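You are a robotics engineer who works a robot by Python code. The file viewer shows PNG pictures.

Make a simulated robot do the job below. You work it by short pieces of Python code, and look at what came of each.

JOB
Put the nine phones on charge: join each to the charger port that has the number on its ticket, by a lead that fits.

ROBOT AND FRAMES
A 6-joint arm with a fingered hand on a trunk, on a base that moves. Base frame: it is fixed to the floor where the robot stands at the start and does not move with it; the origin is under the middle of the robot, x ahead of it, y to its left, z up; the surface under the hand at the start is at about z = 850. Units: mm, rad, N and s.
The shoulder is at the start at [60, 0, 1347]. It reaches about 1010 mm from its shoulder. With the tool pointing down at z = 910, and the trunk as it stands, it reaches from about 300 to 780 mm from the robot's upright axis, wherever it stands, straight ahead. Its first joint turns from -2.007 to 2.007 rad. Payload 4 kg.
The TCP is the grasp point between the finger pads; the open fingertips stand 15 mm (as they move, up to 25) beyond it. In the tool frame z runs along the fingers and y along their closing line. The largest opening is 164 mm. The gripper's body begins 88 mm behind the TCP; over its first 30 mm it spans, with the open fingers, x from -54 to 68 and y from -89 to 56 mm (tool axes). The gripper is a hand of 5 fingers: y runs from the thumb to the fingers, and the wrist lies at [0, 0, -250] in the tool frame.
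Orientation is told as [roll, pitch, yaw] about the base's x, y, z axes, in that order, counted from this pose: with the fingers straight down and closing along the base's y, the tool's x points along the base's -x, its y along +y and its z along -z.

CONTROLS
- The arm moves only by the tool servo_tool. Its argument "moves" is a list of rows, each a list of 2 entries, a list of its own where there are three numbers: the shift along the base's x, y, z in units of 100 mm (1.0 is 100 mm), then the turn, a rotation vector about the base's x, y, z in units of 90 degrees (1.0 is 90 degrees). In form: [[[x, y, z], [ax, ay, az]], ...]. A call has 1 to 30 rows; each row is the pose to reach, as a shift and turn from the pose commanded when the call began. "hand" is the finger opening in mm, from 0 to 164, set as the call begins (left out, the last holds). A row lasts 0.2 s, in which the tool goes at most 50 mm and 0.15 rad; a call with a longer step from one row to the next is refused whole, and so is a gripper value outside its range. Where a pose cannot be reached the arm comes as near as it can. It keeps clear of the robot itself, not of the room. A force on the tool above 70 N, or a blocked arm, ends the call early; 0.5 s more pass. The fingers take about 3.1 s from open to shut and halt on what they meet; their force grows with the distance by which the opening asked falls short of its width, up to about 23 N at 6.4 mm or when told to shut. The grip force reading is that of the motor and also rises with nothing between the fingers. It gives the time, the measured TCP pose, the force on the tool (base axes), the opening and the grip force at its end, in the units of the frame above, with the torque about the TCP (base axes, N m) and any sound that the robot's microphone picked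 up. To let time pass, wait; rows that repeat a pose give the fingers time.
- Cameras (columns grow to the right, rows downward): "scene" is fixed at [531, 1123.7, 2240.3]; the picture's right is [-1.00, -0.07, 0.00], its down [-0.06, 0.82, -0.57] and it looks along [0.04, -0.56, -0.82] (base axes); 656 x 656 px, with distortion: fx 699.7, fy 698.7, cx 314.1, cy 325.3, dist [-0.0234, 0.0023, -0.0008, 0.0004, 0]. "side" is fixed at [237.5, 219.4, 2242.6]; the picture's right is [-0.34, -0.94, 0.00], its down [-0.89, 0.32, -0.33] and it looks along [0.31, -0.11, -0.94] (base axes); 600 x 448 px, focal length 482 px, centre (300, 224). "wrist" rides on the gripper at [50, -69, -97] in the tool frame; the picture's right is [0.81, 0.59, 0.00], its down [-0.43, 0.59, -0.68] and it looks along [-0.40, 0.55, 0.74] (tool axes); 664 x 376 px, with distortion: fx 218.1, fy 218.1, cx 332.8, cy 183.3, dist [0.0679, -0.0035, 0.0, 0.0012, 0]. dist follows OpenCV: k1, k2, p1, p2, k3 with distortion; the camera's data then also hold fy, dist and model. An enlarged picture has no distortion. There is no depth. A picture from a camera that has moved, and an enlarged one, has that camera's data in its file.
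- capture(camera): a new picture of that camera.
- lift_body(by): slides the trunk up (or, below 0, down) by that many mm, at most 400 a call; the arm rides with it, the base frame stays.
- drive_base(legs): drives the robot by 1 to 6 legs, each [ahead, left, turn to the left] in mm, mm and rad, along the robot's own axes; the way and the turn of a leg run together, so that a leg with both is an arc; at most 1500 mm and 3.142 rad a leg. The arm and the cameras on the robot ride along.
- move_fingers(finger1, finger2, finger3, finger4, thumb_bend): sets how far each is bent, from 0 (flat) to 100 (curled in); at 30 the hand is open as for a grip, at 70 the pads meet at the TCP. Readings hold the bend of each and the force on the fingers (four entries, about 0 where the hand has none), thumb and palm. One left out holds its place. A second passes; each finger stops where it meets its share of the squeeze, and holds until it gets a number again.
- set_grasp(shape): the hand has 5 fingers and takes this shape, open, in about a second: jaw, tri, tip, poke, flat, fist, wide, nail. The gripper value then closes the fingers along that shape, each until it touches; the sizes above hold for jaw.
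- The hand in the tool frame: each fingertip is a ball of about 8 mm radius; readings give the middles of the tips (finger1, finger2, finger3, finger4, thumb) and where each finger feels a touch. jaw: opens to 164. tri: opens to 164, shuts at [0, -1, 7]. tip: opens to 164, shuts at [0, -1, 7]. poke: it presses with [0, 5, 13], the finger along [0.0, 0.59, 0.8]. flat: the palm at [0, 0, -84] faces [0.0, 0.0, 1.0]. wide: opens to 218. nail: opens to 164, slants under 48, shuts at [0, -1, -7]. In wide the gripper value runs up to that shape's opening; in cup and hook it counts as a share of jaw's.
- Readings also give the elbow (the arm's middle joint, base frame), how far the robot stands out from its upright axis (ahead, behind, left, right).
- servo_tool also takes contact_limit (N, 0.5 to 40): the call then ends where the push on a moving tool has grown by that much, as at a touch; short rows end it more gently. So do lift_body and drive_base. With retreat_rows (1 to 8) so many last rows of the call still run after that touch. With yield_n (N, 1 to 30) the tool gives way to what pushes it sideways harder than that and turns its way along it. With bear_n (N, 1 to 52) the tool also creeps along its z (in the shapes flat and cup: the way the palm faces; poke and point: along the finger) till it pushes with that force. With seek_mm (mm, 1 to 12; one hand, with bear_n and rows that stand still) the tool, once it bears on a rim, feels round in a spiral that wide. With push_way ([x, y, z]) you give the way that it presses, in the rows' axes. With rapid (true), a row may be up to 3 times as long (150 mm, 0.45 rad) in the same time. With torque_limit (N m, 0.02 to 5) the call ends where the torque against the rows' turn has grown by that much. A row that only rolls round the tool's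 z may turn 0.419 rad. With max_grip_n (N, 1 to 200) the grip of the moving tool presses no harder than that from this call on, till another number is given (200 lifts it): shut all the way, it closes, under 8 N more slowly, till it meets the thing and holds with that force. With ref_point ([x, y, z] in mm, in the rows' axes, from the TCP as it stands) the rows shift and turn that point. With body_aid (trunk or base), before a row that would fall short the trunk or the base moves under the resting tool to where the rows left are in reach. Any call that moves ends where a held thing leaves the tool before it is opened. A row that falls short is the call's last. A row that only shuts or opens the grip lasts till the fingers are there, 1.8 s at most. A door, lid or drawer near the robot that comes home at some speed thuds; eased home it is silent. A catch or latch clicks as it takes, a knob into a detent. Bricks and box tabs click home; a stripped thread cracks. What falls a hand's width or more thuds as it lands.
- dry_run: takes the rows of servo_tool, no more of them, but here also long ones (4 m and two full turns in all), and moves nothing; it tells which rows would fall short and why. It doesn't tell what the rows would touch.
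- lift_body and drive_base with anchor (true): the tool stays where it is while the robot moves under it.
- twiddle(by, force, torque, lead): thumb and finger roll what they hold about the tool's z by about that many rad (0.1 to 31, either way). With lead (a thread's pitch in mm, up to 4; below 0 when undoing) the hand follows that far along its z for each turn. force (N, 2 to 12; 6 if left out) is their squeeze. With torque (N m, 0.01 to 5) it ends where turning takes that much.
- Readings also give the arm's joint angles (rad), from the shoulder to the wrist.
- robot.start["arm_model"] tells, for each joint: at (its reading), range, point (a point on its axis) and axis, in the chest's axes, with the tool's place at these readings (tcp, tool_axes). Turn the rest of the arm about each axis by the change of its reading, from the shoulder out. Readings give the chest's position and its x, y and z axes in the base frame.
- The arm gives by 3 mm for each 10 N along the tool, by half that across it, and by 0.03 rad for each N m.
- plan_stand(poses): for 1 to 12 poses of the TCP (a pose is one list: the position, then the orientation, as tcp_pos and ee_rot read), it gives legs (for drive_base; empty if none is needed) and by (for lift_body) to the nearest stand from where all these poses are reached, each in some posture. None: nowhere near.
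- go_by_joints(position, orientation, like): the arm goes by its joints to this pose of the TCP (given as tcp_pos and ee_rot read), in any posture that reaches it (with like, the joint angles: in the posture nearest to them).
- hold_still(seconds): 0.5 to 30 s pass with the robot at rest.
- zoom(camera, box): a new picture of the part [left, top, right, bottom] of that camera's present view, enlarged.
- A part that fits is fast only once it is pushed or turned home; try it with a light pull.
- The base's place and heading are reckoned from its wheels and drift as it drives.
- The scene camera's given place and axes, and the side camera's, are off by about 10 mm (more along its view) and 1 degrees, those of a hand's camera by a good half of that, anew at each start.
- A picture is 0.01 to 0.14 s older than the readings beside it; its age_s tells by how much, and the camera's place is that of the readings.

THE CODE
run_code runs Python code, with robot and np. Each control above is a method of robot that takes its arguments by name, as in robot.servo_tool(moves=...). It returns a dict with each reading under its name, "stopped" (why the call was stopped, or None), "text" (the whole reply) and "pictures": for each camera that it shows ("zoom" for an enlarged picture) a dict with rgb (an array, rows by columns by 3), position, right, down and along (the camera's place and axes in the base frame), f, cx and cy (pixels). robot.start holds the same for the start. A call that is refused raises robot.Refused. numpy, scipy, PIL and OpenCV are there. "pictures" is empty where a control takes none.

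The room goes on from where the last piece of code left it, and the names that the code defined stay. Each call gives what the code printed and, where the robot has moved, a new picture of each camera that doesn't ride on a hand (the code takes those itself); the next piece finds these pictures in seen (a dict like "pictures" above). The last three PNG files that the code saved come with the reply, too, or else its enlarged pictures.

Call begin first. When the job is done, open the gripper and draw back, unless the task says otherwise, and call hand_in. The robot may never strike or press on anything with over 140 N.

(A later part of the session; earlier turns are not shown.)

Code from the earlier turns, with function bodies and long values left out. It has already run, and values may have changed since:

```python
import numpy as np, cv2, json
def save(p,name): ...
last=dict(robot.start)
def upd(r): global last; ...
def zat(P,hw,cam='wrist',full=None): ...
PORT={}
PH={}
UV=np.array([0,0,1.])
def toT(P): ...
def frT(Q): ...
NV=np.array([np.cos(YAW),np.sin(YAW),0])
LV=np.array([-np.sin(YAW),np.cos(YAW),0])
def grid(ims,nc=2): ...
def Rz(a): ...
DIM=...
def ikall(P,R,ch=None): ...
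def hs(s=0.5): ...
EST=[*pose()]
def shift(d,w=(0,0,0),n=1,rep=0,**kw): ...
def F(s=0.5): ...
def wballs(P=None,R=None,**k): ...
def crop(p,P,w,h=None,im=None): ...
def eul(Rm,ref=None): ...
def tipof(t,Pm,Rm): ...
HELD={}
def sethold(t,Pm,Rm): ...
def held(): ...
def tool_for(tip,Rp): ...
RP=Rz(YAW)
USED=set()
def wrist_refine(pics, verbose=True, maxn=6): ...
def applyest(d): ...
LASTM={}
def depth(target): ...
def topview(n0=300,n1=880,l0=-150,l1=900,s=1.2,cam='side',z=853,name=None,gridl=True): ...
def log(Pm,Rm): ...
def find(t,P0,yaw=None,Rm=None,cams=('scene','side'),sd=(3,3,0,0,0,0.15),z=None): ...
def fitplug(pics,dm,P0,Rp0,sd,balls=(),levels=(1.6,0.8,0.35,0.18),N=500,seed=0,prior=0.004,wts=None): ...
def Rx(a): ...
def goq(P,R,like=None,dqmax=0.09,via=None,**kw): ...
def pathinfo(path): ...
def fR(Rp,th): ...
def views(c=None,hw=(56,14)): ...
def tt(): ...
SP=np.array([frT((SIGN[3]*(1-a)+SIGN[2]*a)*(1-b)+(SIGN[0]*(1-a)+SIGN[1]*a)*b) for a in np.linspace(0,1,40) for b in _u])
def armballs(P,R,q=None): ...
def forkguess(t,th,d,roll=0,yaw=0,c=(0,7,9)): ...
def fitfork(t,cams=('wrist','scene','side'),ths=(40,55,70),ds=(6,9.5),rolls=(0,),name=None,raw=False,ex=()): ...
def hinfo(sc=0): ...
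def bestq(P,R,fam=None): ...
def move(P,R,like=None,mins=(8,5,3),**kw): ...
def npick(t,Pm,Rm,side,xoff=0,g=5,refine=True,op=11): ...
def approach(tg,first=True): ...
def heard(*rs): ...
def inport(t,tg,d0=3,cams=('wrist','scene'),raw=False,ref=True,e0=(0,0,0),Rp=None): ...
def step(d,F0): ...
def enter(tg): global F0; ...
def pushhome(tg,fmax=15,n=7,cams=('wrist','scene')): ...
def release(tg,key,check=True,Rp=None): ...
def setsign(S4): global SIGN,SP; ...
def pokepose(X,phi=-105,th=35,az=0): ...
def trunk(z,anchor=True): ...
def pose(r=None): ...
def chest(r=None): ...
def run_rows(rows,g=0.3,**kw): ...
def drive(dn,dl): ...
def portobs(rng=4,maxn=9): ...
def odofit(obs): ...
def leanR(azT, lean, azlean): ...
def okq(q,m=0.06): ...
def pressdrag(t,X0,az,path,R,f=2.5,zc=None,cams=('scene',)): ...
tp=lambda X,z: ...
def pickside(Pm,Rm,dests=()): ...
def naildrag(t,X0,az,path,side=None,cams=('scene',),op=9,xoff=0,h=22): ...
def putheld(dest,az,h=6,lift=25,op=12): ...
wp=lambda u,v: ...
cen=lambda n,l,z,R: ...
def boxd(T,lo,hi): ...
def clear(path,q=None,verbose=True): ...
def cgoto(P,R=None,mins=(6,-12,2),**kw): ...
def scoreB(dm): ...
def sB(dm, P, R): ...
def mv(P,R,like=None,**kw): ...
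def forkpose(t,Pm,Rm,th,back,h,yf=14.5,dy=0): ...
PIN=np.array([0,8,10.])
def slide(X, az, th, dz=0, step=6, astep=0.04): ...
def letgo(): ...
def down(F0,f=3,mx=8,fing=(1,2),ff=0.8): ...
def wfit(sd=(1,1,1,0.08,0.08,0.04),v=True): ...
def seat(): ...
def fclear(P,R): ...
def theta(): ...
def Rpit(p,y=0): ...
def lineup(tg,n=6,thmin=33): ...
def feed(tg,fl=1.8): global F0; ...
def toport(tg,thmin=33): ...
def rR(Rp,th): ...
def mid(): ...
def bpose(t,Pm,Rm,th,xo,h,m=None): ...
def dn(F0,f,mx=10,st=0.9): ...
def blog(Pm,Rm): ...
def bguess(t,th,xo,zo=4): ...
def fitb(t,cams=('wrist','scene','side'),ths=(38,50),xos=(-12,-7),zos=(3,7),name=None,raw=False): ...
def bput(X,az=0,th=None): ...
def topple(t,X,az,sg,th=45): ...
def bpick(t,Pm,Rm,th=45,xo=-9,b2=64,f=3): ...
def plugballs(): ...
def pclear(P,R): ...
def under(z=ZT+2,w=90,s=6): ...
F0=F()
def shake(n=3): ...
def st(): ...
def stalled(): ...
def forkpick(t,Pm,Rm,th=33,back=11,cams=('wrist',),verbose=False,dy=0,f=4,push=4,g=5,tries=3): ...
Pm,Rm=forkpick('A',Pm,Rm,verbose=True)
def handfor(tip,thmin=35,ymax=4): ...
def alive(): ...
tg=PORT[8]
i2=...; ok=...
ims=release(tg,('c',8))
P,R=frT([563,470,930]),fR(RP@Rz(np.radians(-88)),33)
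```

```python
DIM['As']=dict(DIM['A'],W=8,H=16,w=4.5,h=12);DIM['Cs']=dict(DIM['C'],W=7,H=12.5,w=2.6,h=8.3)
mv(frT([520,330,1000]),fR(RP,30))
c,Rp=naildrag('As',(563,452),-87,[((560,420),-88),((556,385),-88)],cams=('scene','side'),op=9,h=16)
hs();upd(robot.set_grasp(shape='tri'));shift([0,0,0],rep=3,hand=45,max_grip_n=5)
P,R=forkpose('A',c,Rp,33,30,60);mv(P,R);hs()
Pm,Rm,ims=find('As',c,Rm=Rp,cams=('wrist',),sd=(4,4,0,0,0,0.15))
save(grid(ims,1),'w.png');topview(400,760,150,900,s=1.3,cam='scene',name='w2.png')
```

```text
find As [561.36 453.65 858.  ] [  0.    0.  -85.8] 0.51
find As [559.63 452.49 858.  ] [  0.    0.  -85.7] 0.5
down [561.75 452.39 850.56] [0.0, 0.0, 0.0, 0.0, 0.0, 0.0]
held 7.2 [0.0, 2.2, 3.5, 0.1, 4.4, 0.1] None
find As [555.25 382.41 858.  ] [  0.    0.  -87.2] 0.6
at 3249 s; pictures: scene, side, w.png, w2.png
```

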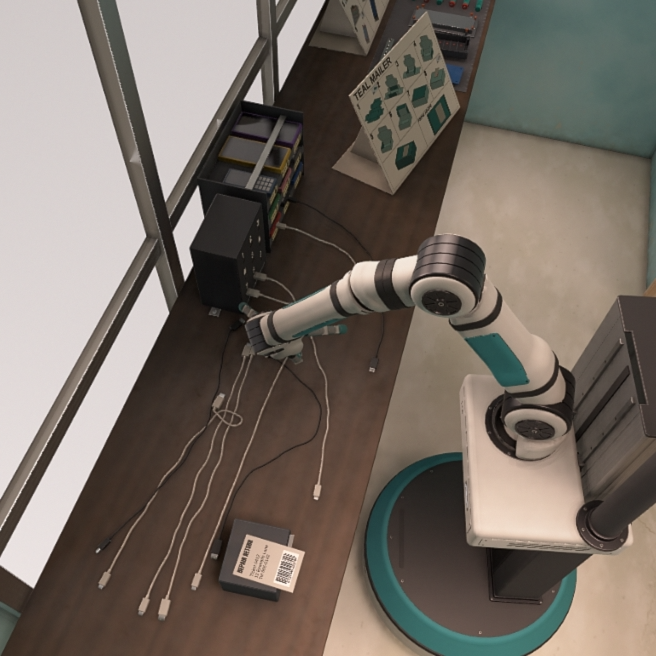

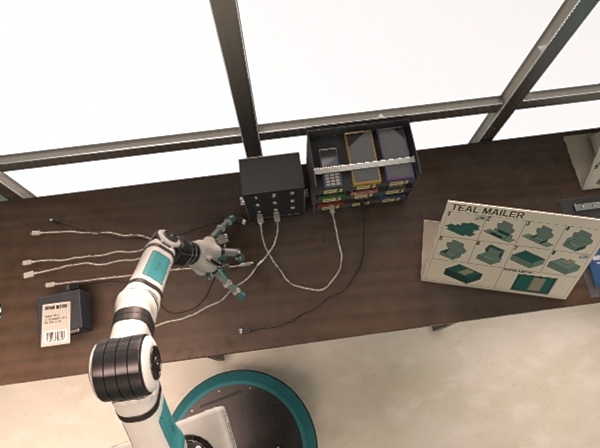

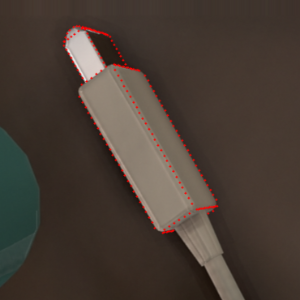

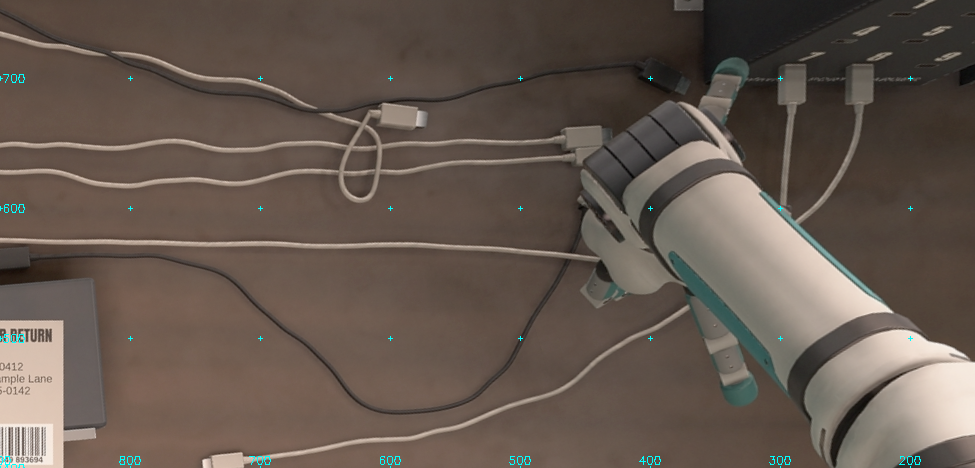

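```python
def clear(path,q=None,verbose=True):
    m=[999,999,999];S,sr=plugballs()
    for P,R in path:
        ab,q=armballs(P,R,q);B=wballs(P,R)+ab;C=np.array([c for c,r in B]);rr=np.array([r for c,r in B]);T=np.array([toT(c) for c in C])
        m[0]=min(m[0],(np.linalg.norm(C[:,None]-SP[None],axis=2).min(1)-rr).min(),(boxd(T,(385,835,850),(535,965,920))-rr).min());m[1]=min(m[1],(T[:,2]-rr-850).min())
        m[2]=min(m[2],(boxd(T,(693.5,-132,850),(870,357,1063))-rr).min(),(np.linalg.norm(C[:,None]-S[None],axis=2)-rr[:,None]-sr[None]).min()+1)
    if verbose: print('clear sign/table/faces',np.round(m),'q',q.round(2))
    return m
Pm,Rm,ims=topple('A',toT(Pm)[:2],eul(Rm)[2],-1,th=33)
save(grid(ims,1),'w2.png')
Pm,Rm=forkpick('A',Pm,Rm,verbose=False)
shift([0,0,14],n=3,rep=1);hs();st()
ims=wfit(sd=(1.5,1,1,0.05,0.15,0.05))
save(grid(ims,1),'w.png')
```

```text
[0.0, 0.0]
find A [545.41 383.46 854.  ] [  0.    0.  -88.4] 0.57
find A [545.98 383.9  854.  ] [  0.    0.  -88.2] 0.51
b [69.0, 69.0, 66.0] f [0.9, 0.9, 0.0] tips [[-18.2, -7.4, 6.3], [-19.1, 7.9, 7.2], [-0.0, -0.3, 18.5]] touch [[-16.3, -3.3, 2.6], [-15.7, 2.1, 1.8], None] F [-0.2 -0.   0.6]
    [19.0, 69.0, 69.0, 23.0, 66.0] [[7.5, 10.0, 4.7], [-7.8, 10.3, 3.5]] [0.3, -11.9, 4.5] [0.9, 0.9] 5.3 16.9
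    [19.0, 69.0, 69.0, 23.0, 66.0] [[7.1, 10.1, 4.8], [-7.8, 10.3, 3.5]] [0.3, -11.9, 4.5] [0.6, 0.6] 5.1 16.9
3283.5 [0.6, 0.6] held [-1.2 -4.8 22.8] rear [-1.   7.  15.2] theta 32.8 rel rpy [-2.2 -0.   1. ] world [ -1.9  -0.5 -87.4] 0.56
at 3284 s; pictures: scene, side, w2.png, w.png
```

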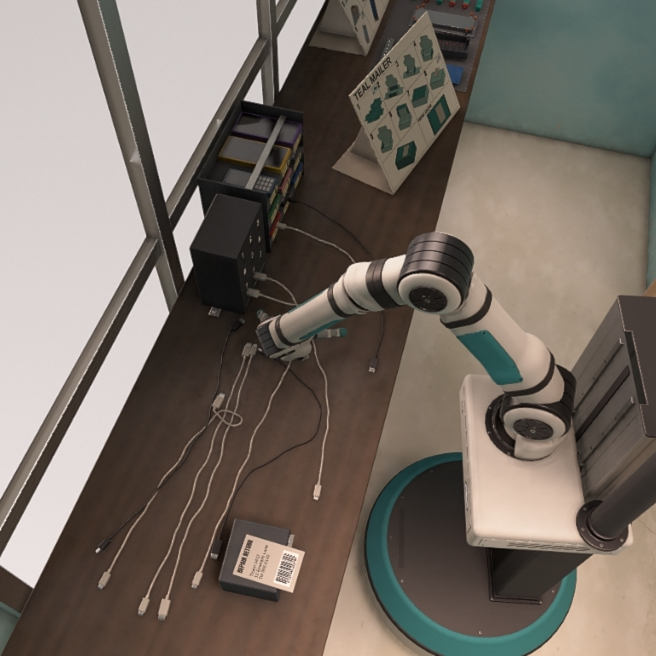

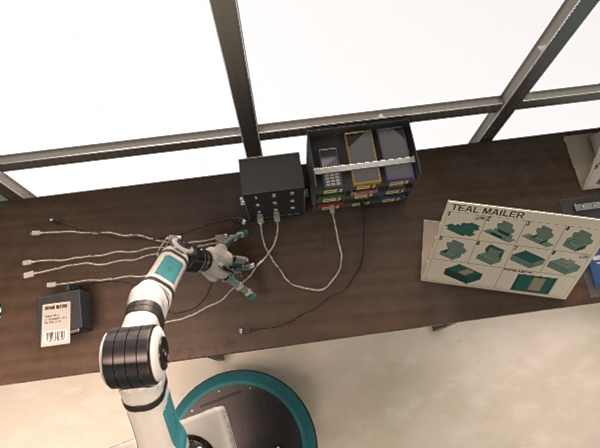

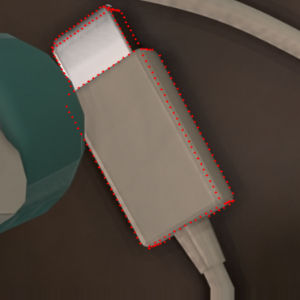

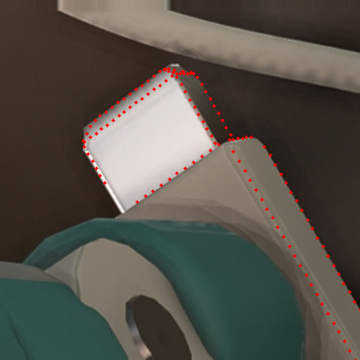

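```python
slide((490,340),-85,34,dz=4,step=10);st()
slide((485,190),-75,36,step=12);st()
def flip(X,az,th,z=None):
    c=EST[0]+EST[1]@PIN;R=fR(RP@Rz(np.radians(az)),th);P=frT([X[0],X[1],z or c[2]])-R@PIN;qa=np.array(last['joint angles'])
    q=min(ikall(P,R),key=lambda q:abs(q[4]-qa[4])+abs(q[6]-qa[6]));print(qa.round(2),q.round(2));pa=goq(P,R,like=q,plan=True);pathinfo(pa)
    r=mv(P,R,like=q,dqmax=0.05,mins=(8,0,3));hs();st();return r
slide((495,180),-58,36);flip((510,185),-15,36);slide((530,215),5,38);st()
ims=wfit(sd=(1.5,1,1,0.08,0.15,0.08))
save(grid(ims,1),'w.png');topview(300,760,0,900,s=1.1,cam='scene',name='w2.png')
```

```text
slide [490.2 340.  874.6] [0.1, 0.6, 0.7, 0.1, 0.0]
    [19.0, 69.0, 69.0, 23.0, 66.0] [[7.1, 10.1, 4.8], [-7.8, 10.3, 3.5]] [0.3, -11.9, 4.5] [0.6, 0.7] 5.2 16.9
slide [485.  189.9 874.3] [0.0, 0.8, 0.6, 0.1, 0.0]
    [19.0, 69.0, 69.0, 23.0, 66.0] [[7.1, 10.1, 4.8], [-7.8, 10.3, 3.5]] [0.3, -11.9, 4.5] [0.8, 0.6] 5.0 16.9
slide [494.9 179.7 874.7] [0.0, 0.6, 0.7, 0.1, 0.0]
[ 0.8   0.5   0.    2.11 -1.78  0.25 -1.01] [ 1.01  0.53  0.    2.06 -1.54 -0.3  -2.04]
12 n 495.0 511.0 l 180.0 187.0 z 875.0 887.0
    [19.0, 69.0, 70.0, 23.0, 67.0] [[7.1, 8.8, 4.9], [-7.4, 7.6, 5.0]] [-0.1, -9.8, 4.2] [1.4, 1.1] 5.0 13.5
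slide [530.  214.8 874.6] [0.1, 1.3, 1.3, 0.0, 0.0]
    [19.0, 69.0, 70.0, 23.0, 67.0] [[7.1, 8.8, 4.9], [-7.4, 7.6, 5.0]] [-0.1, -9.8, 4.2] [1.3, 1.3] 5.0 13.5
3307.3 [1.3, 1.3] held [ 2.1 -4.8 25.7] rear [ 0.4  5.1 15.9] theta 44.6 rel rpy [-4.2 -0.  -7. ] world [-4.9  6.4 -2. ] 0.48
at 3311 s; pictures: scene, side, w.png, w2.png
```

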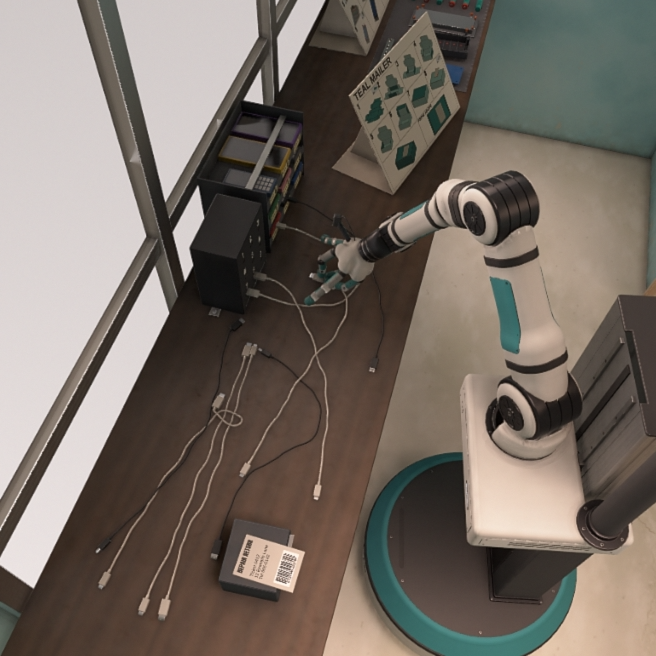

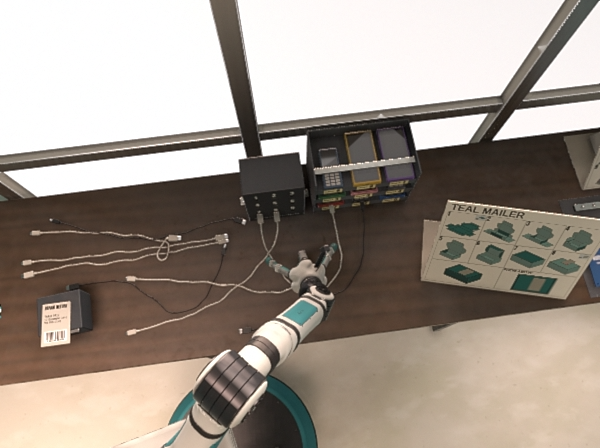

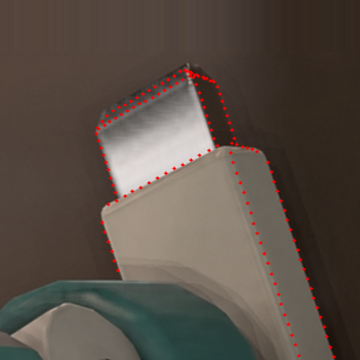

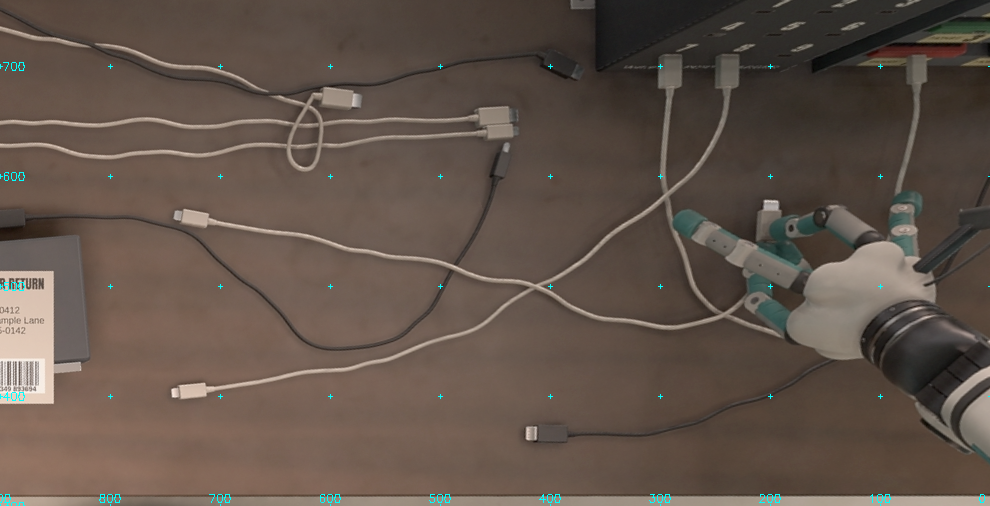

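```python
def insert(key,thmin=35):
    tg=(PORT if key[0]=='c' else PH)[key[1]];t=HELD['t']
    c=EST[0]+EST[1]@PIN;R=fR(RP,44);cgoto(tg-75*NV+5*UV-R@PIN,R,step=10,astep=0.04);hs();st()
    applyest(wrist_refine(None,False));ims=fitfork(t,cams=('wrist','scene','side'),ths=(34,46,58),ds=(9,));seat()
    if not stalled() or max(last['finger forces'][1:3])<0.15: return False,ims
    ok,ims=toport(tg,thmin);print('entered',ok);st()
    if not ok: return False,ims
    ok,i2=pushhome(tg,n=9);print('home',ok);ims=ims[-2:]+i2
    if ok: ims+=release(tg,key);cgoto(EST[0]+frT([-50,0,35]),step=20,mins=(6,-12,-3));hs()
    return ok,ims
ok,ims=insert(('c',9));save(grid(ims,2),'w.png')
```

```text
[19.0, 69.0, 70.0, 23.0, 67.0] [[7.1, 8.8, 4.9], [-7.4, 7.6, 5.0]] [-0.1, -9.8, 4.2] [1.2, 1.2] 5.0 13.5
[0.4, 0.37, 0.14]
held [ 2.  -4.9 25.4] rear [ 0.   6.1 17.1] theta 37.1 rel rpy [-15.   -0.   -8.3] world [-13.9  -6.6  -8.5] 0.41
   fingers behind face 8.9, above axis 7.8, side 3.3 [1.2, 1.2]
tip [-13.88  -1.39   1.21] rpy [ 4.6 -2.8 -5.8] sc 0.37 held [ 1.9 -5.4 25. ]
held [ 1.9 -5.4 25. ] rear [-0.3  6.  17.3] theta 34.1 rel rpy [-10.8  -0.   -9.1] world [ 4.6 -2.8 -5.8] 0
   fingers behind face 8.6, above axis 8.5, side 3.2 [1.2, 1.3]
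tip [-6.02  0.23  0.28] rpy [-3.2 -0.3 -4.8] sc 0.38 held [ 2.2 -5.8 24. ]
tip [-3.79 -0.02  0.22] rpy [-2.2 -0.1 -4.6] sc 0.37 held [ 2.  -5.6 24.5]
[3.8 0.  0. ] F [-0.1  0.1  0.5] [0.2, 1.3, 1.3, 0.0, 0.0] [] 
[1.3 0.  0. ] F [-1.2 -0.3  0.4] [0.1, 2.0, 1.2, 0.0, 0.0] [] 
[1.3 0.  0. ] F [-2.3 -0.1  1. ] [0.0, 3.1, 1.2, 0.0, 0.0] [] 
  in port: tip [ 1.2  0.7 -0.2] rpy [-0.   0.5 -4.5] 0.41 rear [-0.1  6.5 16.1]
entered True
    [19.0, 69.0, 70.0, 23.0, 67.0] [[7.1, 9.5, 5.6], [-7.4, 7.6, 5.0]] [-0.1, -9.8, 4.2] [3.1, 1.2] 5.3 13.5
[ 1.5 -1.2  0.2] F [-2.9  0.2  0.5] [0.1, 3.0, 1.4, 0.0, 0.1] [] 
[ 1.5 -1.2  0.2] F [-3.  -0.   0.4] [0.1, 3.4, 1.6, 0.0, 0.1] [] 
  in port: tip [ 2.   0.3 -1.1] rpy [ 4.7 -0.5 -1.2] 0.39 rear [-0.3  8.4 15.8]
[ 1.5 -0.4  0.5] F [-4.4 -0.5  0.5] [0.1, 4.6, 0.0, 0.0, 0.0] [] 
[ 1.5 -0.4  0.5] F [-5.1 -0.9  0.6] [0.1, 5.4, 0.0, 0.0, 0.1] [] 
  in port: tip [2.6 0.4 0. ] rpy [-1.2 -3.8 -2.7] 0.33 rear [-1.3 11.6 17.1]
[ 1.5 -0.8  1.5] F [-5.8 -1.   0.1] [0.0, 6.2, 0.0, 0.0, 0.0] [] 
[ 1.5 -0.8  1.5] F [-6.2 -1.   0.5] [0.0, 6.3, 0.0, 0.0, 0.1] [] 
  in port: tip [ 3.5  0.2 -0.1] rpy [-0.7 -0.3 -1.3] 0.32 rear [-2.1 13.1 16.5]
[ 1.5 -0.4  0.5] F [-1.8  0.2  0. ] [1.8, 0.0, 0.0, 0.0, 0.0] [] 
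[ 1.5 -0.4  0.5] F [-2.8  0.6 -0.7] [2.7, 0.0, 0.1, 0.2, 0.1] [] 
  in port: tip [ 6.  -1.9  1.1] rpy [ 2.   2.4 -4.8] 0.16 rear [-3.4 12.3 14.9]
home False
at 3373 s; pictures: scene, side, w.png
```

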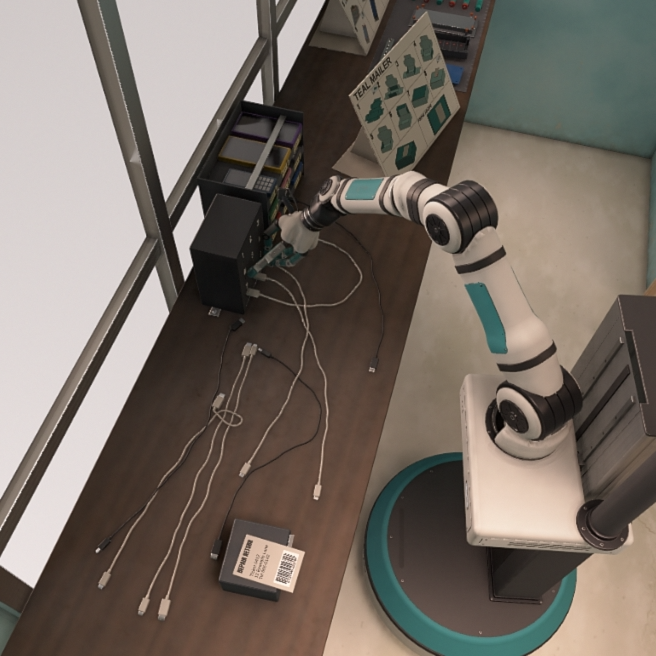

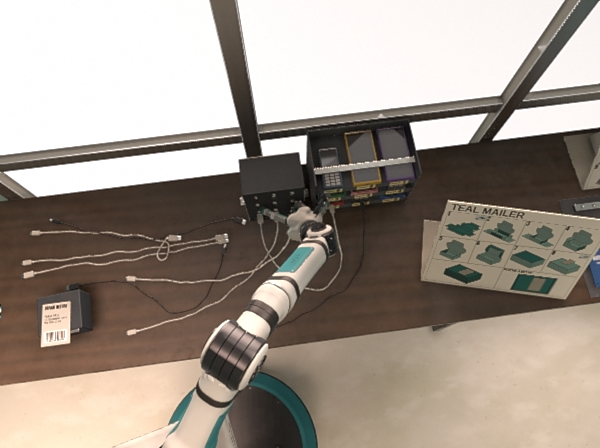

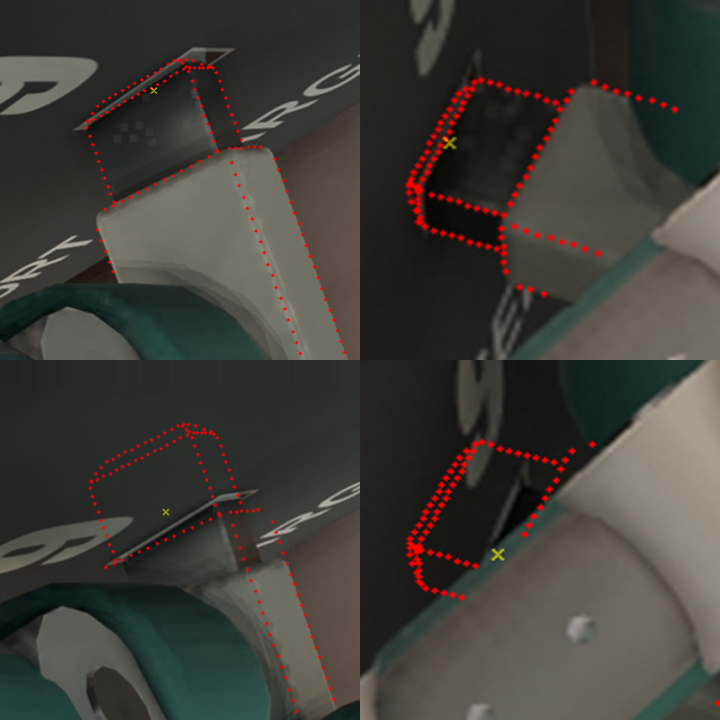

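```python
tg=PORT[9];st()
shift(frT([-3,0,5]),n=2,rep=1,g=0);shift(frT([-14,0,6]),n=3,rep=1,hand=26);hs()
cgoto(EST[0]+frT([-15,0,8]),fR(RP,46),step=8,astep=0.04,mins=(6,-12,-3));hs()
HELD.clear();ims=inport('A',tg,3.5,e0=(0,-6,0),cams=('wrist','scene','side'),raw=True)
save(grid(ims,3),'w.png')
```

```text
[19.0, 70.0, 70.0, 23.0, 68.0] [[7.1, 8.1, 4.9], [-5.9, 7.3, 3.8]] [0.0, -9.4, 3.6] [0.0, 0.1] 5.0 11.4
  in port: tip [ 3.6 -0.1  0.2] rpy [ 1.  -3.  -8.3] 0.43 rear [-10.1  11.8  49. ]
at 3378 s; pictures: scene, side, w.png
```

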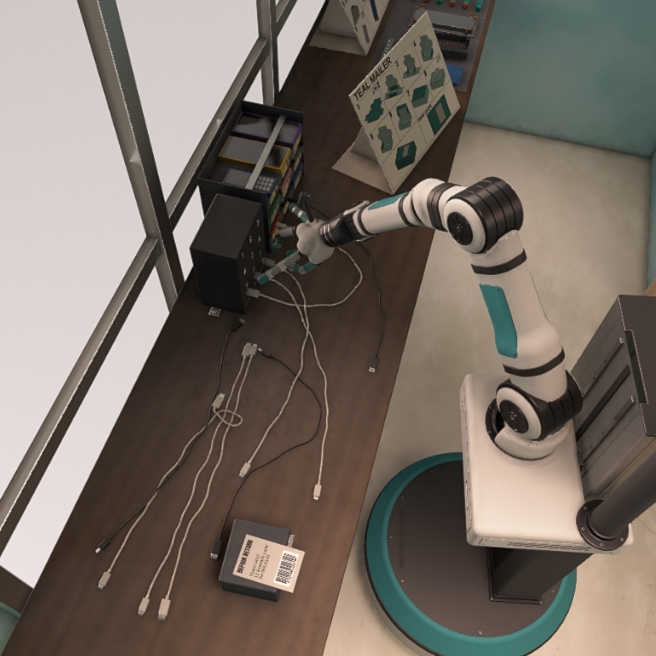

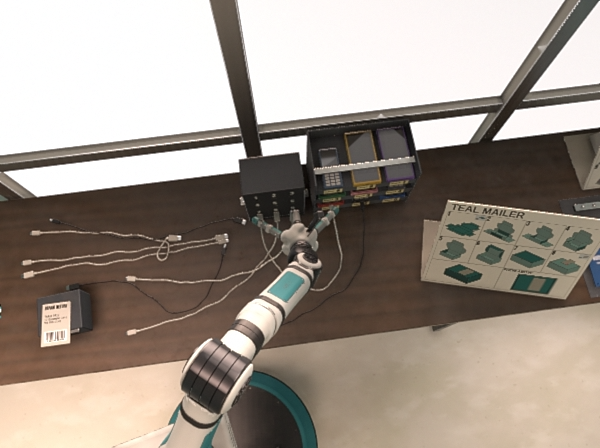

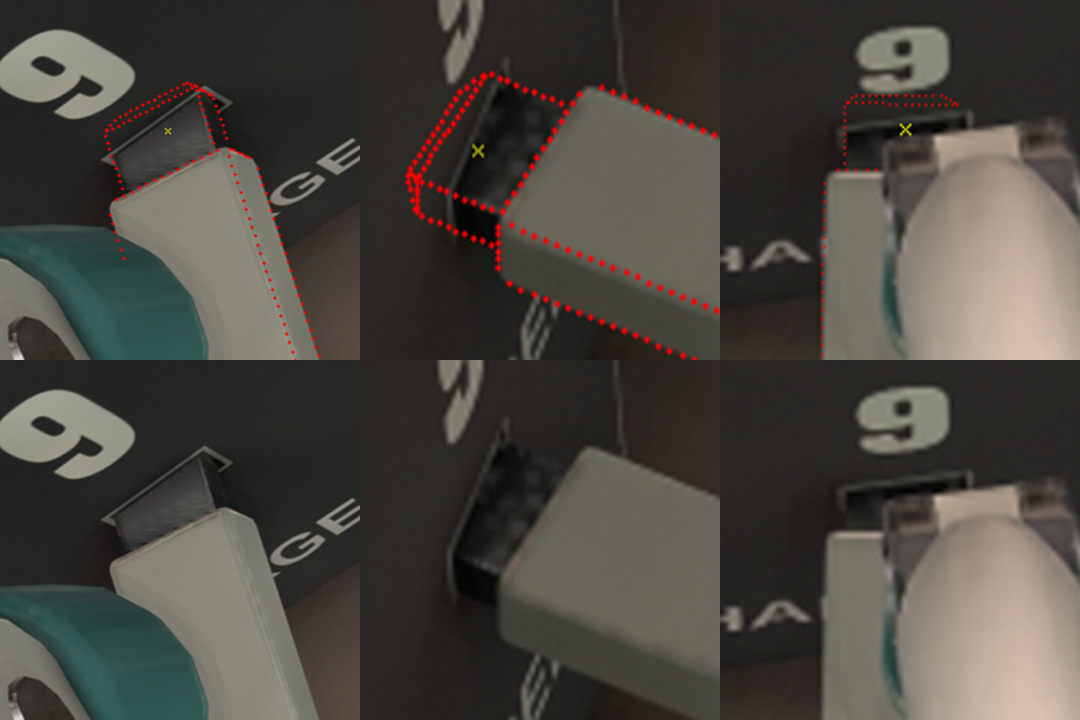

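```python
def refork(tg,th=48,back=10,off=1.5,yawk=0.4):
    t=HELD['t'];Pm,Rm=held();shift([0,0,0],rep=1,hand=32,max_grip_n=5)
    R=fR(RP@Rz(np.radians(eul(Rm)[2]*yawk)),th);C=Pm-Rm[:,0]*(DIM[t]['L']/2+back)+UV*off;P=C-R@np.array([0,8.5,5])
    cgoto(P+UV*22,R,step=8,astep=0.04,mins=(6,-12,-2));hs();ims=inport(t,tg,depth(tg)[0] if False else 3.5,e0=eul(Rm));Pm,Rm=held()
    C=Pm-Rm[:,0]*(DIM[t]['L']/2+back)+UV*off;P=C-R@np.array([0,8.5,5]);cgoto(P,R,step=5,g=0.1,mins=(6,-12,-2));hs();sethold(t,Pm,Rm)
    global F0;F0=F()
    for w in(19,11,6): shift([0,0,0],rep=1,hand=w,g=0);hs()
    st();ims+=inport(t,tg,3.5,e0=eul(Rm));seat();return ims
ims=refork(tg)
ok,i2=pushhome(tg,n=9);print('home',ok);ims+=i2
if ok: ims+=release(tg,('c',9));cgoto(EST[0]+frT([-50,0,35]),step=20,mins=(6,-12,-3));hs()
save(grid(ims,4),'w.png')
```

```text
in port: tip [ 3.6 -0.2 -0.1] rpy [ 2.2 -2.5 -8.5] 0.43 rear [ 0.3 19.9 28.3]
    [16.0, 68.0, 69.0, 15.0, 67.0] [[7.8, 10.4, 4.8], [-7.8, 10.0, 4.9]] [-0.1, -11.3, 6.2] [0.5, 0.1] 3.3 13.6
  in port: tip [ 3.4 -0.1 -0. ] rpy [-1.3  1.7 -8.1] 0.45 rear [ 0.2 -0.6 11.4]
   fingers behind face 12.0, above axis -4.0, side 0.7 [0.5, 0.1]
[ 0.5 -1.2 -0.4] F [-2.1 -0.2  0.5] [0.0, 0.8, 0.2, 0.0, 0.1] [] 
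[ 0.5 -1.2 -0.4] F [-2.2 -0.   0.3] [0.0, 1.2, 0.8, 0.0, 0.9] [] 
  in port: tip [ 3.5 -0.2 -0.1] rpy [-0.7  0.2 -6.1] 0.46 rear [-0.3  0.1 10.8]
[ 0.5 -1.2  0.1] F [-2.6  0.1  0.5] [0.0, 1.3, 1.1, 0.1, 1.0] [] 
[ 0.5 -1.2  0.1] F [-3.4  0.3  0.3] [0.0, 1.6, 1.1, 0.0, 1.5] [] 
  in port: tip [ 3.5 -0.2 -0.1] rpy [-0.7  1.7 -3.7] 0.45 rear [-0.6  1.4  8.9]
[ 1.5 -1.1 -0.2] F [-3.5  0.5  0.7] [0.0, 1.6, 1.7, 0.0, 1.4] [] 
[ 1.5 -1.1 -0.2] F [-5.3  0.1  0.2] [0.1, 1.8, 3.0, 0.0, 1.2] [] 
  in port: tip [3.7 0.  0.3] rpy [ 0.4  1.5 -0.3] 0.43 rear [-0.6  2.   7.8]
[ 1.5 -0.1 -0.1] F [-6.1  0.2  0. ] [0.0, 2.2, 3.7, 0.0, 1.4] [] 
[ 1.5 -0.1 -0.1] F [-8.1  0.7 -0.2] [0.0, 2.7, 5.3, 0.0, 1.2] [] 
  in port: tip [ 4.1 -0.2  0.1] rpy [-1.9 -2.2  0. ] 0.43 rear [-0.8  3.3  7.7]
[1.5 0.  1. ] F [-10.1   0.6   0. ] [0.0, 3.3, 6.3, 0.2, 0.9] [] 
[1.5 0.  1. ] F [-12.    0.5   0.5] [0.1, 4.1, 7.5, 0.7, 0.2] [] 
  in port: tip [4.9 0.  0.2] rpy [ 0.1 -1.2  0.5] 0.43 rear [-0.8  4.5  7.9]
[1.5 0.1 0.7] F [-12.3   0.7  -0.1] [0.1, 4.1, 7.4, 0.7, 0.2] [] 
[1.5 0.1 0.7] F [-14.7  -0.3  -1.6] [0.0, 5.0, 8.6, 2.2, 0.0] [] 
  in port: tip [ 5.6 -0.   0.5] rpy [-2.1 -0.6  0. ] 0.38 rear [-0.2  4.8  6.3]
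[1.5 0.  0.6] F [-5.5 -0.1  0.1] [0.0, 2.2, 3.8, 0.8, 0.8] [] stopped in row 2: the held thing left the tool; the commanded pose is now the measured one
[1.5 0.  0.6] F [-7.5  0.5 -0. ] [0.1, 2.8, 5.0, 1.1, 0.7] [] 
  in port: tip [7.2 0.1 0.1] rpy [-0.9  2.1  0.3] 0.44 rear [-0.7  2.9  7.3]
[ 1.5  0.1 -0.3] F [-9.  -0.   0.1] [0.0, 3.3, 5.2, 1.6, 0.8] [] 
[ 1.5  0.1 -0.3] F [-11.7  -0.1   0.3] [0.0, 3.8, 6.1, 2.3, 0.7] [] 
  in port: tip [ 7.5 -0.2 -0.2] rpy [ 1.2  1.1 -0.2] 0.47 rear [-0.5  3.3  6.3]
[ 1.5 -0.   0. ] F [-12.9  -0.7  -0.3] [0.1, 3.9, 6.3, 3.7, 0.4] ['heard: snap'] 
  in port: tip [8.2 0.  0.1] rpy [-3.5  1.1  0.8] 0.47 rear [-0.9  3.7  7.7]
home True
  in port: tip [ 8.6 -0.   0.5] rpy [-0.3 -2.6 -0.2] 0.47 rear [-0.7  9.1 34.6]
[]
at 3420 s; pictures: scene, side, w.png
```

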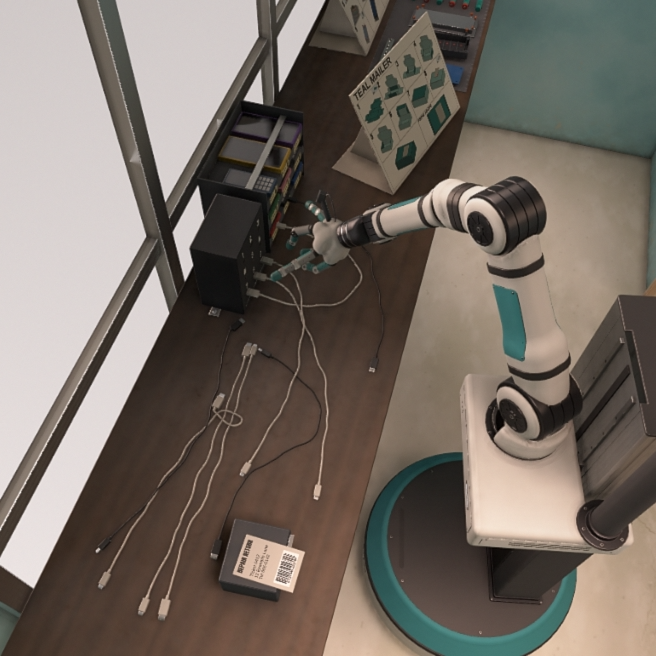

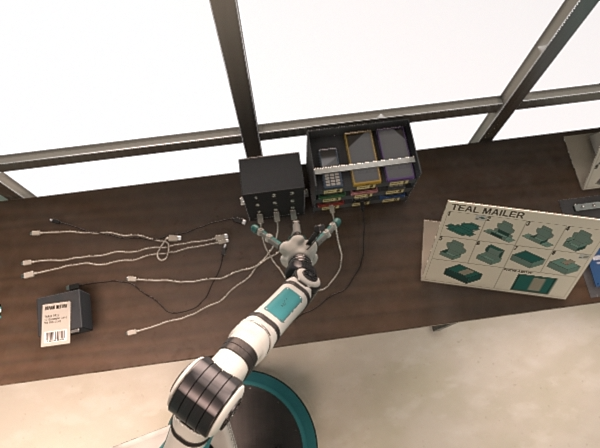

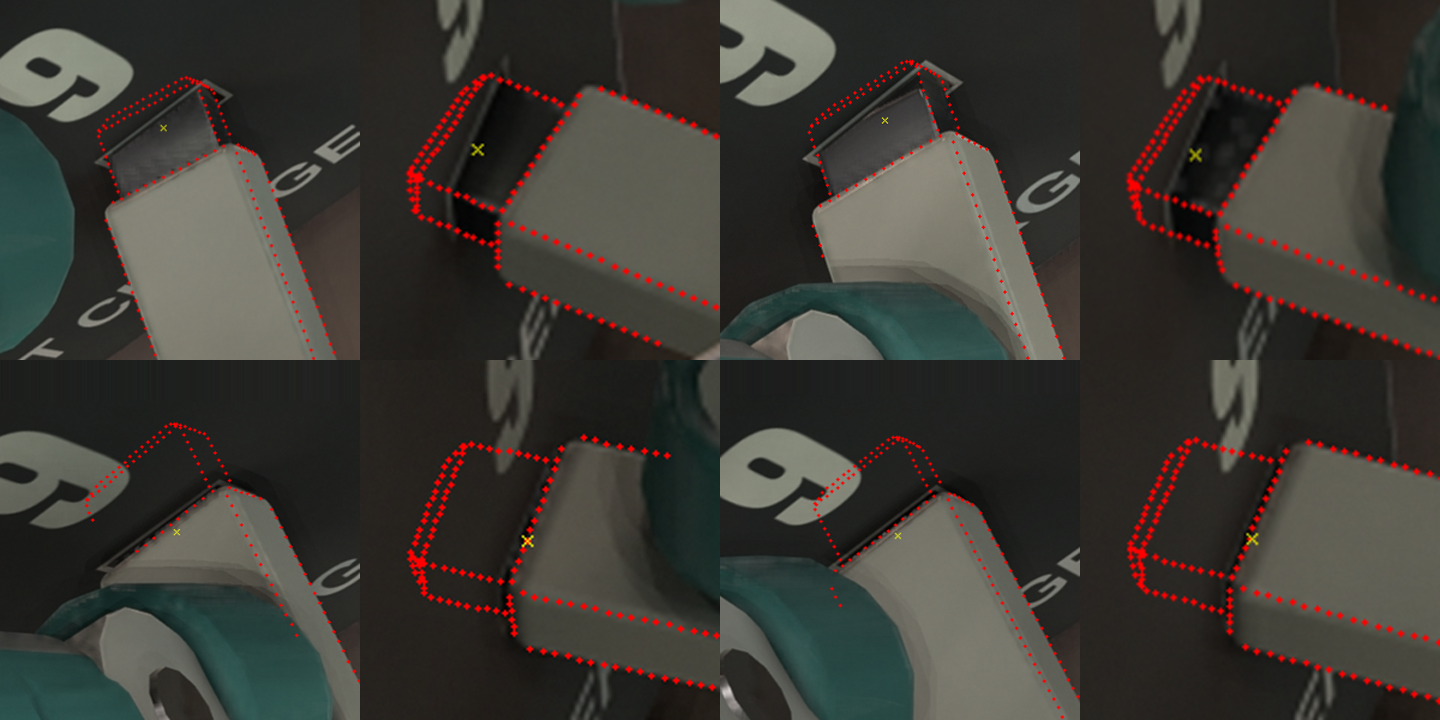

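```python
def ptype(k): return 'A' if k[0]=='c' else ('B' if k[1] in(2,4,6) else 'C')
def depths(keys=None,cams=('scene','side')):
    ims=[]
    for k in sorted(keys or USED):
        t=ptype(k);tg=(PORT if k[0]=='c' else PH)[k[1]];D=DIM[t];Pm=tg+NV*(D['l']-0.5)-NV*(D['l']+D['L']/2)
        pics=[zat(tg-10*NV,{'wrist':56,'scene':24,'side':24}[c],c) for c in cams]
        bl=wballs()+[(tg+NV*4.5+LV*y,4.5) for y in(-5,0,5)]+[(tg+NV*9+LV*y,5) for y in(-5,0,5)]
        P2,R2,sc,mu=fitplug(pics,D,Pm,RP,(1.2,0.3,0.3,0.03,0.03,0.02),balls=bl,levels=(0.6,0.35,0.2),N=300,prior=0.001)
        print(k,'tip',(toT(tipof(t,P2,R2))-toT(tg)).round(1),'of',D['l'],eul(R2).round(1),round(sc,2))
        ims.append(np.vstack([cv2.resize(crop(p,tg-8*NV,130),(260,260),interpolation=cv2.INTER_CUBIC) for p in pics]))
    return ims
mv(frT([450,330,1020]),fR(RP,35));hs()
ims=depths();save(np.hstack(ims),'w.png')
```

```text
('c', 7) tip [ 9.5 -0.1 -0.1] of 9.2 [-0.1 -1.2  0.1] 0.55
('c', 8) tip [ 9.3 -0.1  0.2] of 9.2 [-0.1 -1.2 -0.4] 0.54
('c', 9) tip [ 8.6 -0.   0.5] of 9.2 [-0.3 -2.9 -0.1] 0.52
('p', 2) tip [11.2 -1.2 -0.9] of 9 [-4.6 -1.4 -1.6] 0.25
('p', 7) tip [ 6.9 -0.2 -0.1] of 7 [-1.8 -1.   1.1] 0.49
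at 3423 s; pictures: scene, side, w.png
```

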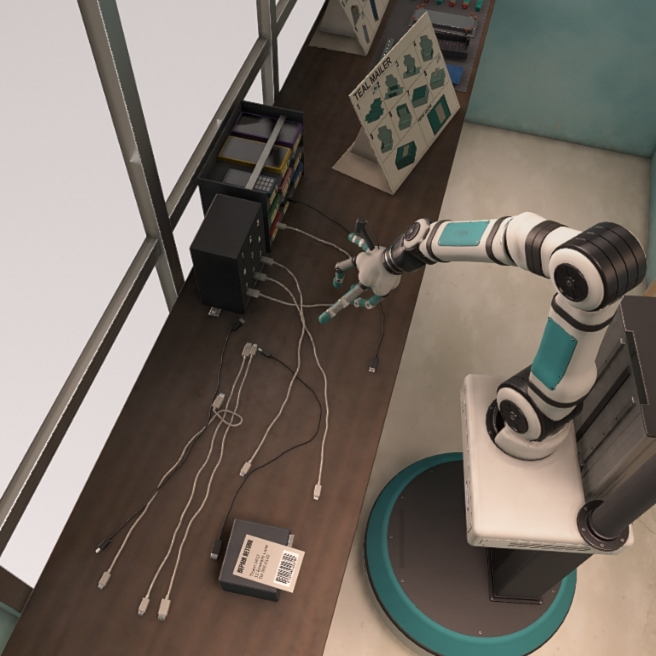

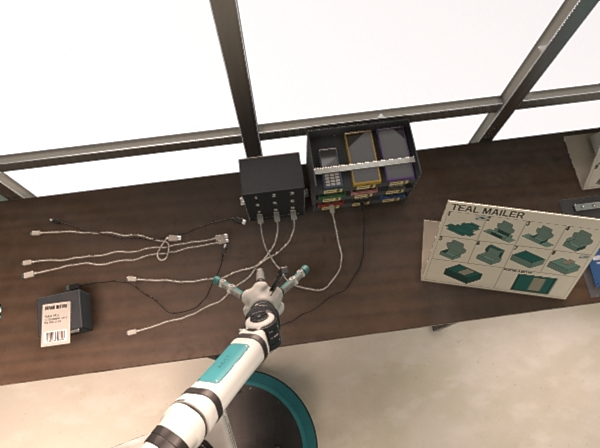

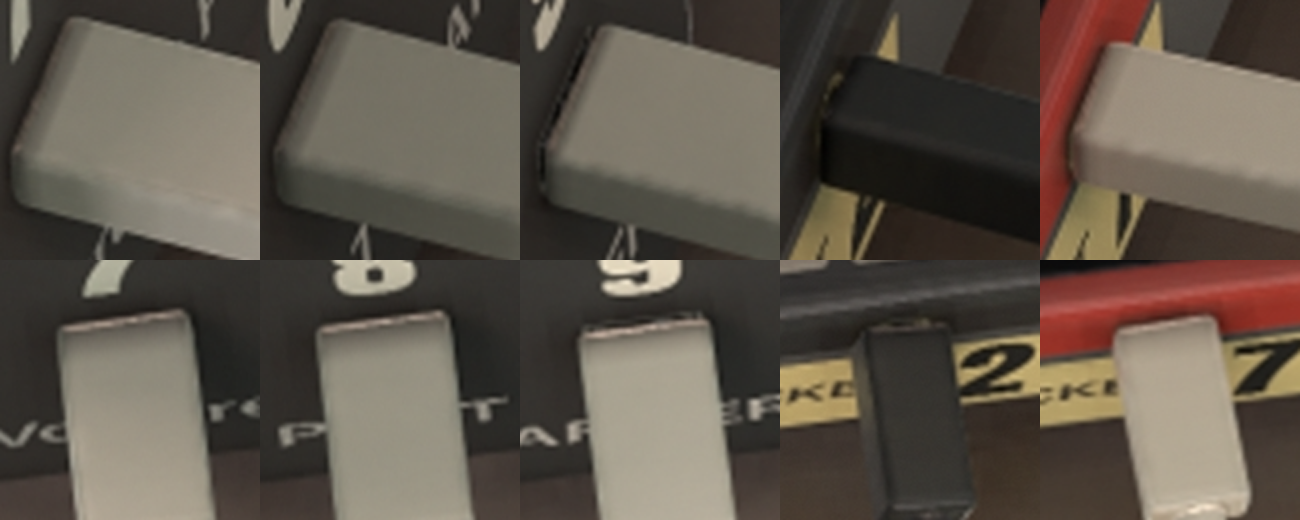

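```python
def topup(key,th=53,fmax=14.5,off=2.5):
    global F0
    t=ptype(key);tg=(PORT if key[0]=='c' else PH)[key[1]];D=DIM[t];R=fR(RP,th);USED.discard(key) if isinstance(USED,set) else USED.remove(key)
    try:
        C=tg-NV*(D['L']+11)+UV*off;P=C-R@np.array([0,9.5,6.5])
        if np.linalg.norm(EST[0]-P)>90: mv(P+UV*45-NV*45,R)
        shift([0,0,0],rep=1,hand=32,max_grip_n=5);cgoto(P+UV*22-NV*4,R,step=10,mins=(6,-12,-2));hs();applyest(wrist_refine(None,False))
        cgoto(P,R,step=5,g=0.1,mins=(6,-12,-2));hs();F0=F()
        for w in(19,9): shift([0,0,0],rep=1,hand=w,g=0);hs()
    finally: USED.add(key) if isinstance(USED,set) else USED.append(key)
    for k in range(12):
        Fm,h,r=step([1.6,0,0.35],F0)
        if Fm[0]<-fmax or r['stopped']: break
    HELD['t']=t;shift(-NV*12-UV*2.5,n=3,rep=1,g=0);shift([0,0,0],rep=2,hand=30);shift(-NV*10+UV*24,n=3,rep=1);hs()
    ims=inport(t,tg,D['l']);HELD.clear();cgoto(EST[0]+frT([-50,0,35]),step=20,mins=(6,-12,-3));return ims
ims=topup(('c',9));ims+=topup(('p',2))
mv(frT([450,130,1020]),fR(RP,35));hs()
save(grid(ims,4),'w2.png');ims=depths();save(np.hstack(ims),'w.png')
```

```text
[1.6 0.  0.4] F [-4.1 -0.4 -0.3] [0.0, 3.3, 2.6, 0.0, 0.0] [] 
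[1.6 0.  0.4] F [-6.3  0.3 -0.4] [0.0, 4.3, 4.0, 0.0, 0.0] [] 
[1.6 0.  0.4] F [-7.3 -0.1  0.2] [0.0, 5.7, 5.4, 0.1, 0.0] [] 
[1.6 0.  0.4] F [-9.8  0.1  0.3] [0.1, 6.7, 6.1, 0.1, 0.0] [] 
[1.6 0.  0.4] F [-11.9  -0.4   0.1] [0.0, 9.9, 7.2, 0.0, 0.0] [] 
[1.6 0.  0.4] F [-13.5  -0.9  -0.6] [0.0, 10.7, 8.9, 0.0, 0.1] [] 
[1.6 0.  0.4] F [-17.    0.2  -0.5] [0.0, 13.0, 11.4, 0.1, 0.1] [] 
Traceback (most recent call last):
  File "code236", line 15, in topup
    ims=inport(t,tg,D['l']);HELD.clear();cgoto(EST[0]+frT([-50,0,35]),step=20,mins=(6,-12,-3));return ims
  File "code124", line 6, in inport
    if ref: applyest(wrist_refine(None,False))
                     ~~~~~~~~~~~~^^^^^^^^^^^^
  File "code37", line 12, in wrist_refine
    Pm,Rm=held();bl=bl+[(Pm+Rm[:,0]*x,7.5) for x in(-10,0,10,18)]
          ~~~~^^
  File "code36", line 4, in held
    def held(): return EST[0]+EST[1]@HELD['P'],EST[1]@HELD['R']
                                     ~~~~^^^^^
KeyError: 'P'
at 3449 s; pictures: scene, side, 5792_zoom.png, 5793_zoom.png, 5794_zoom.png
```

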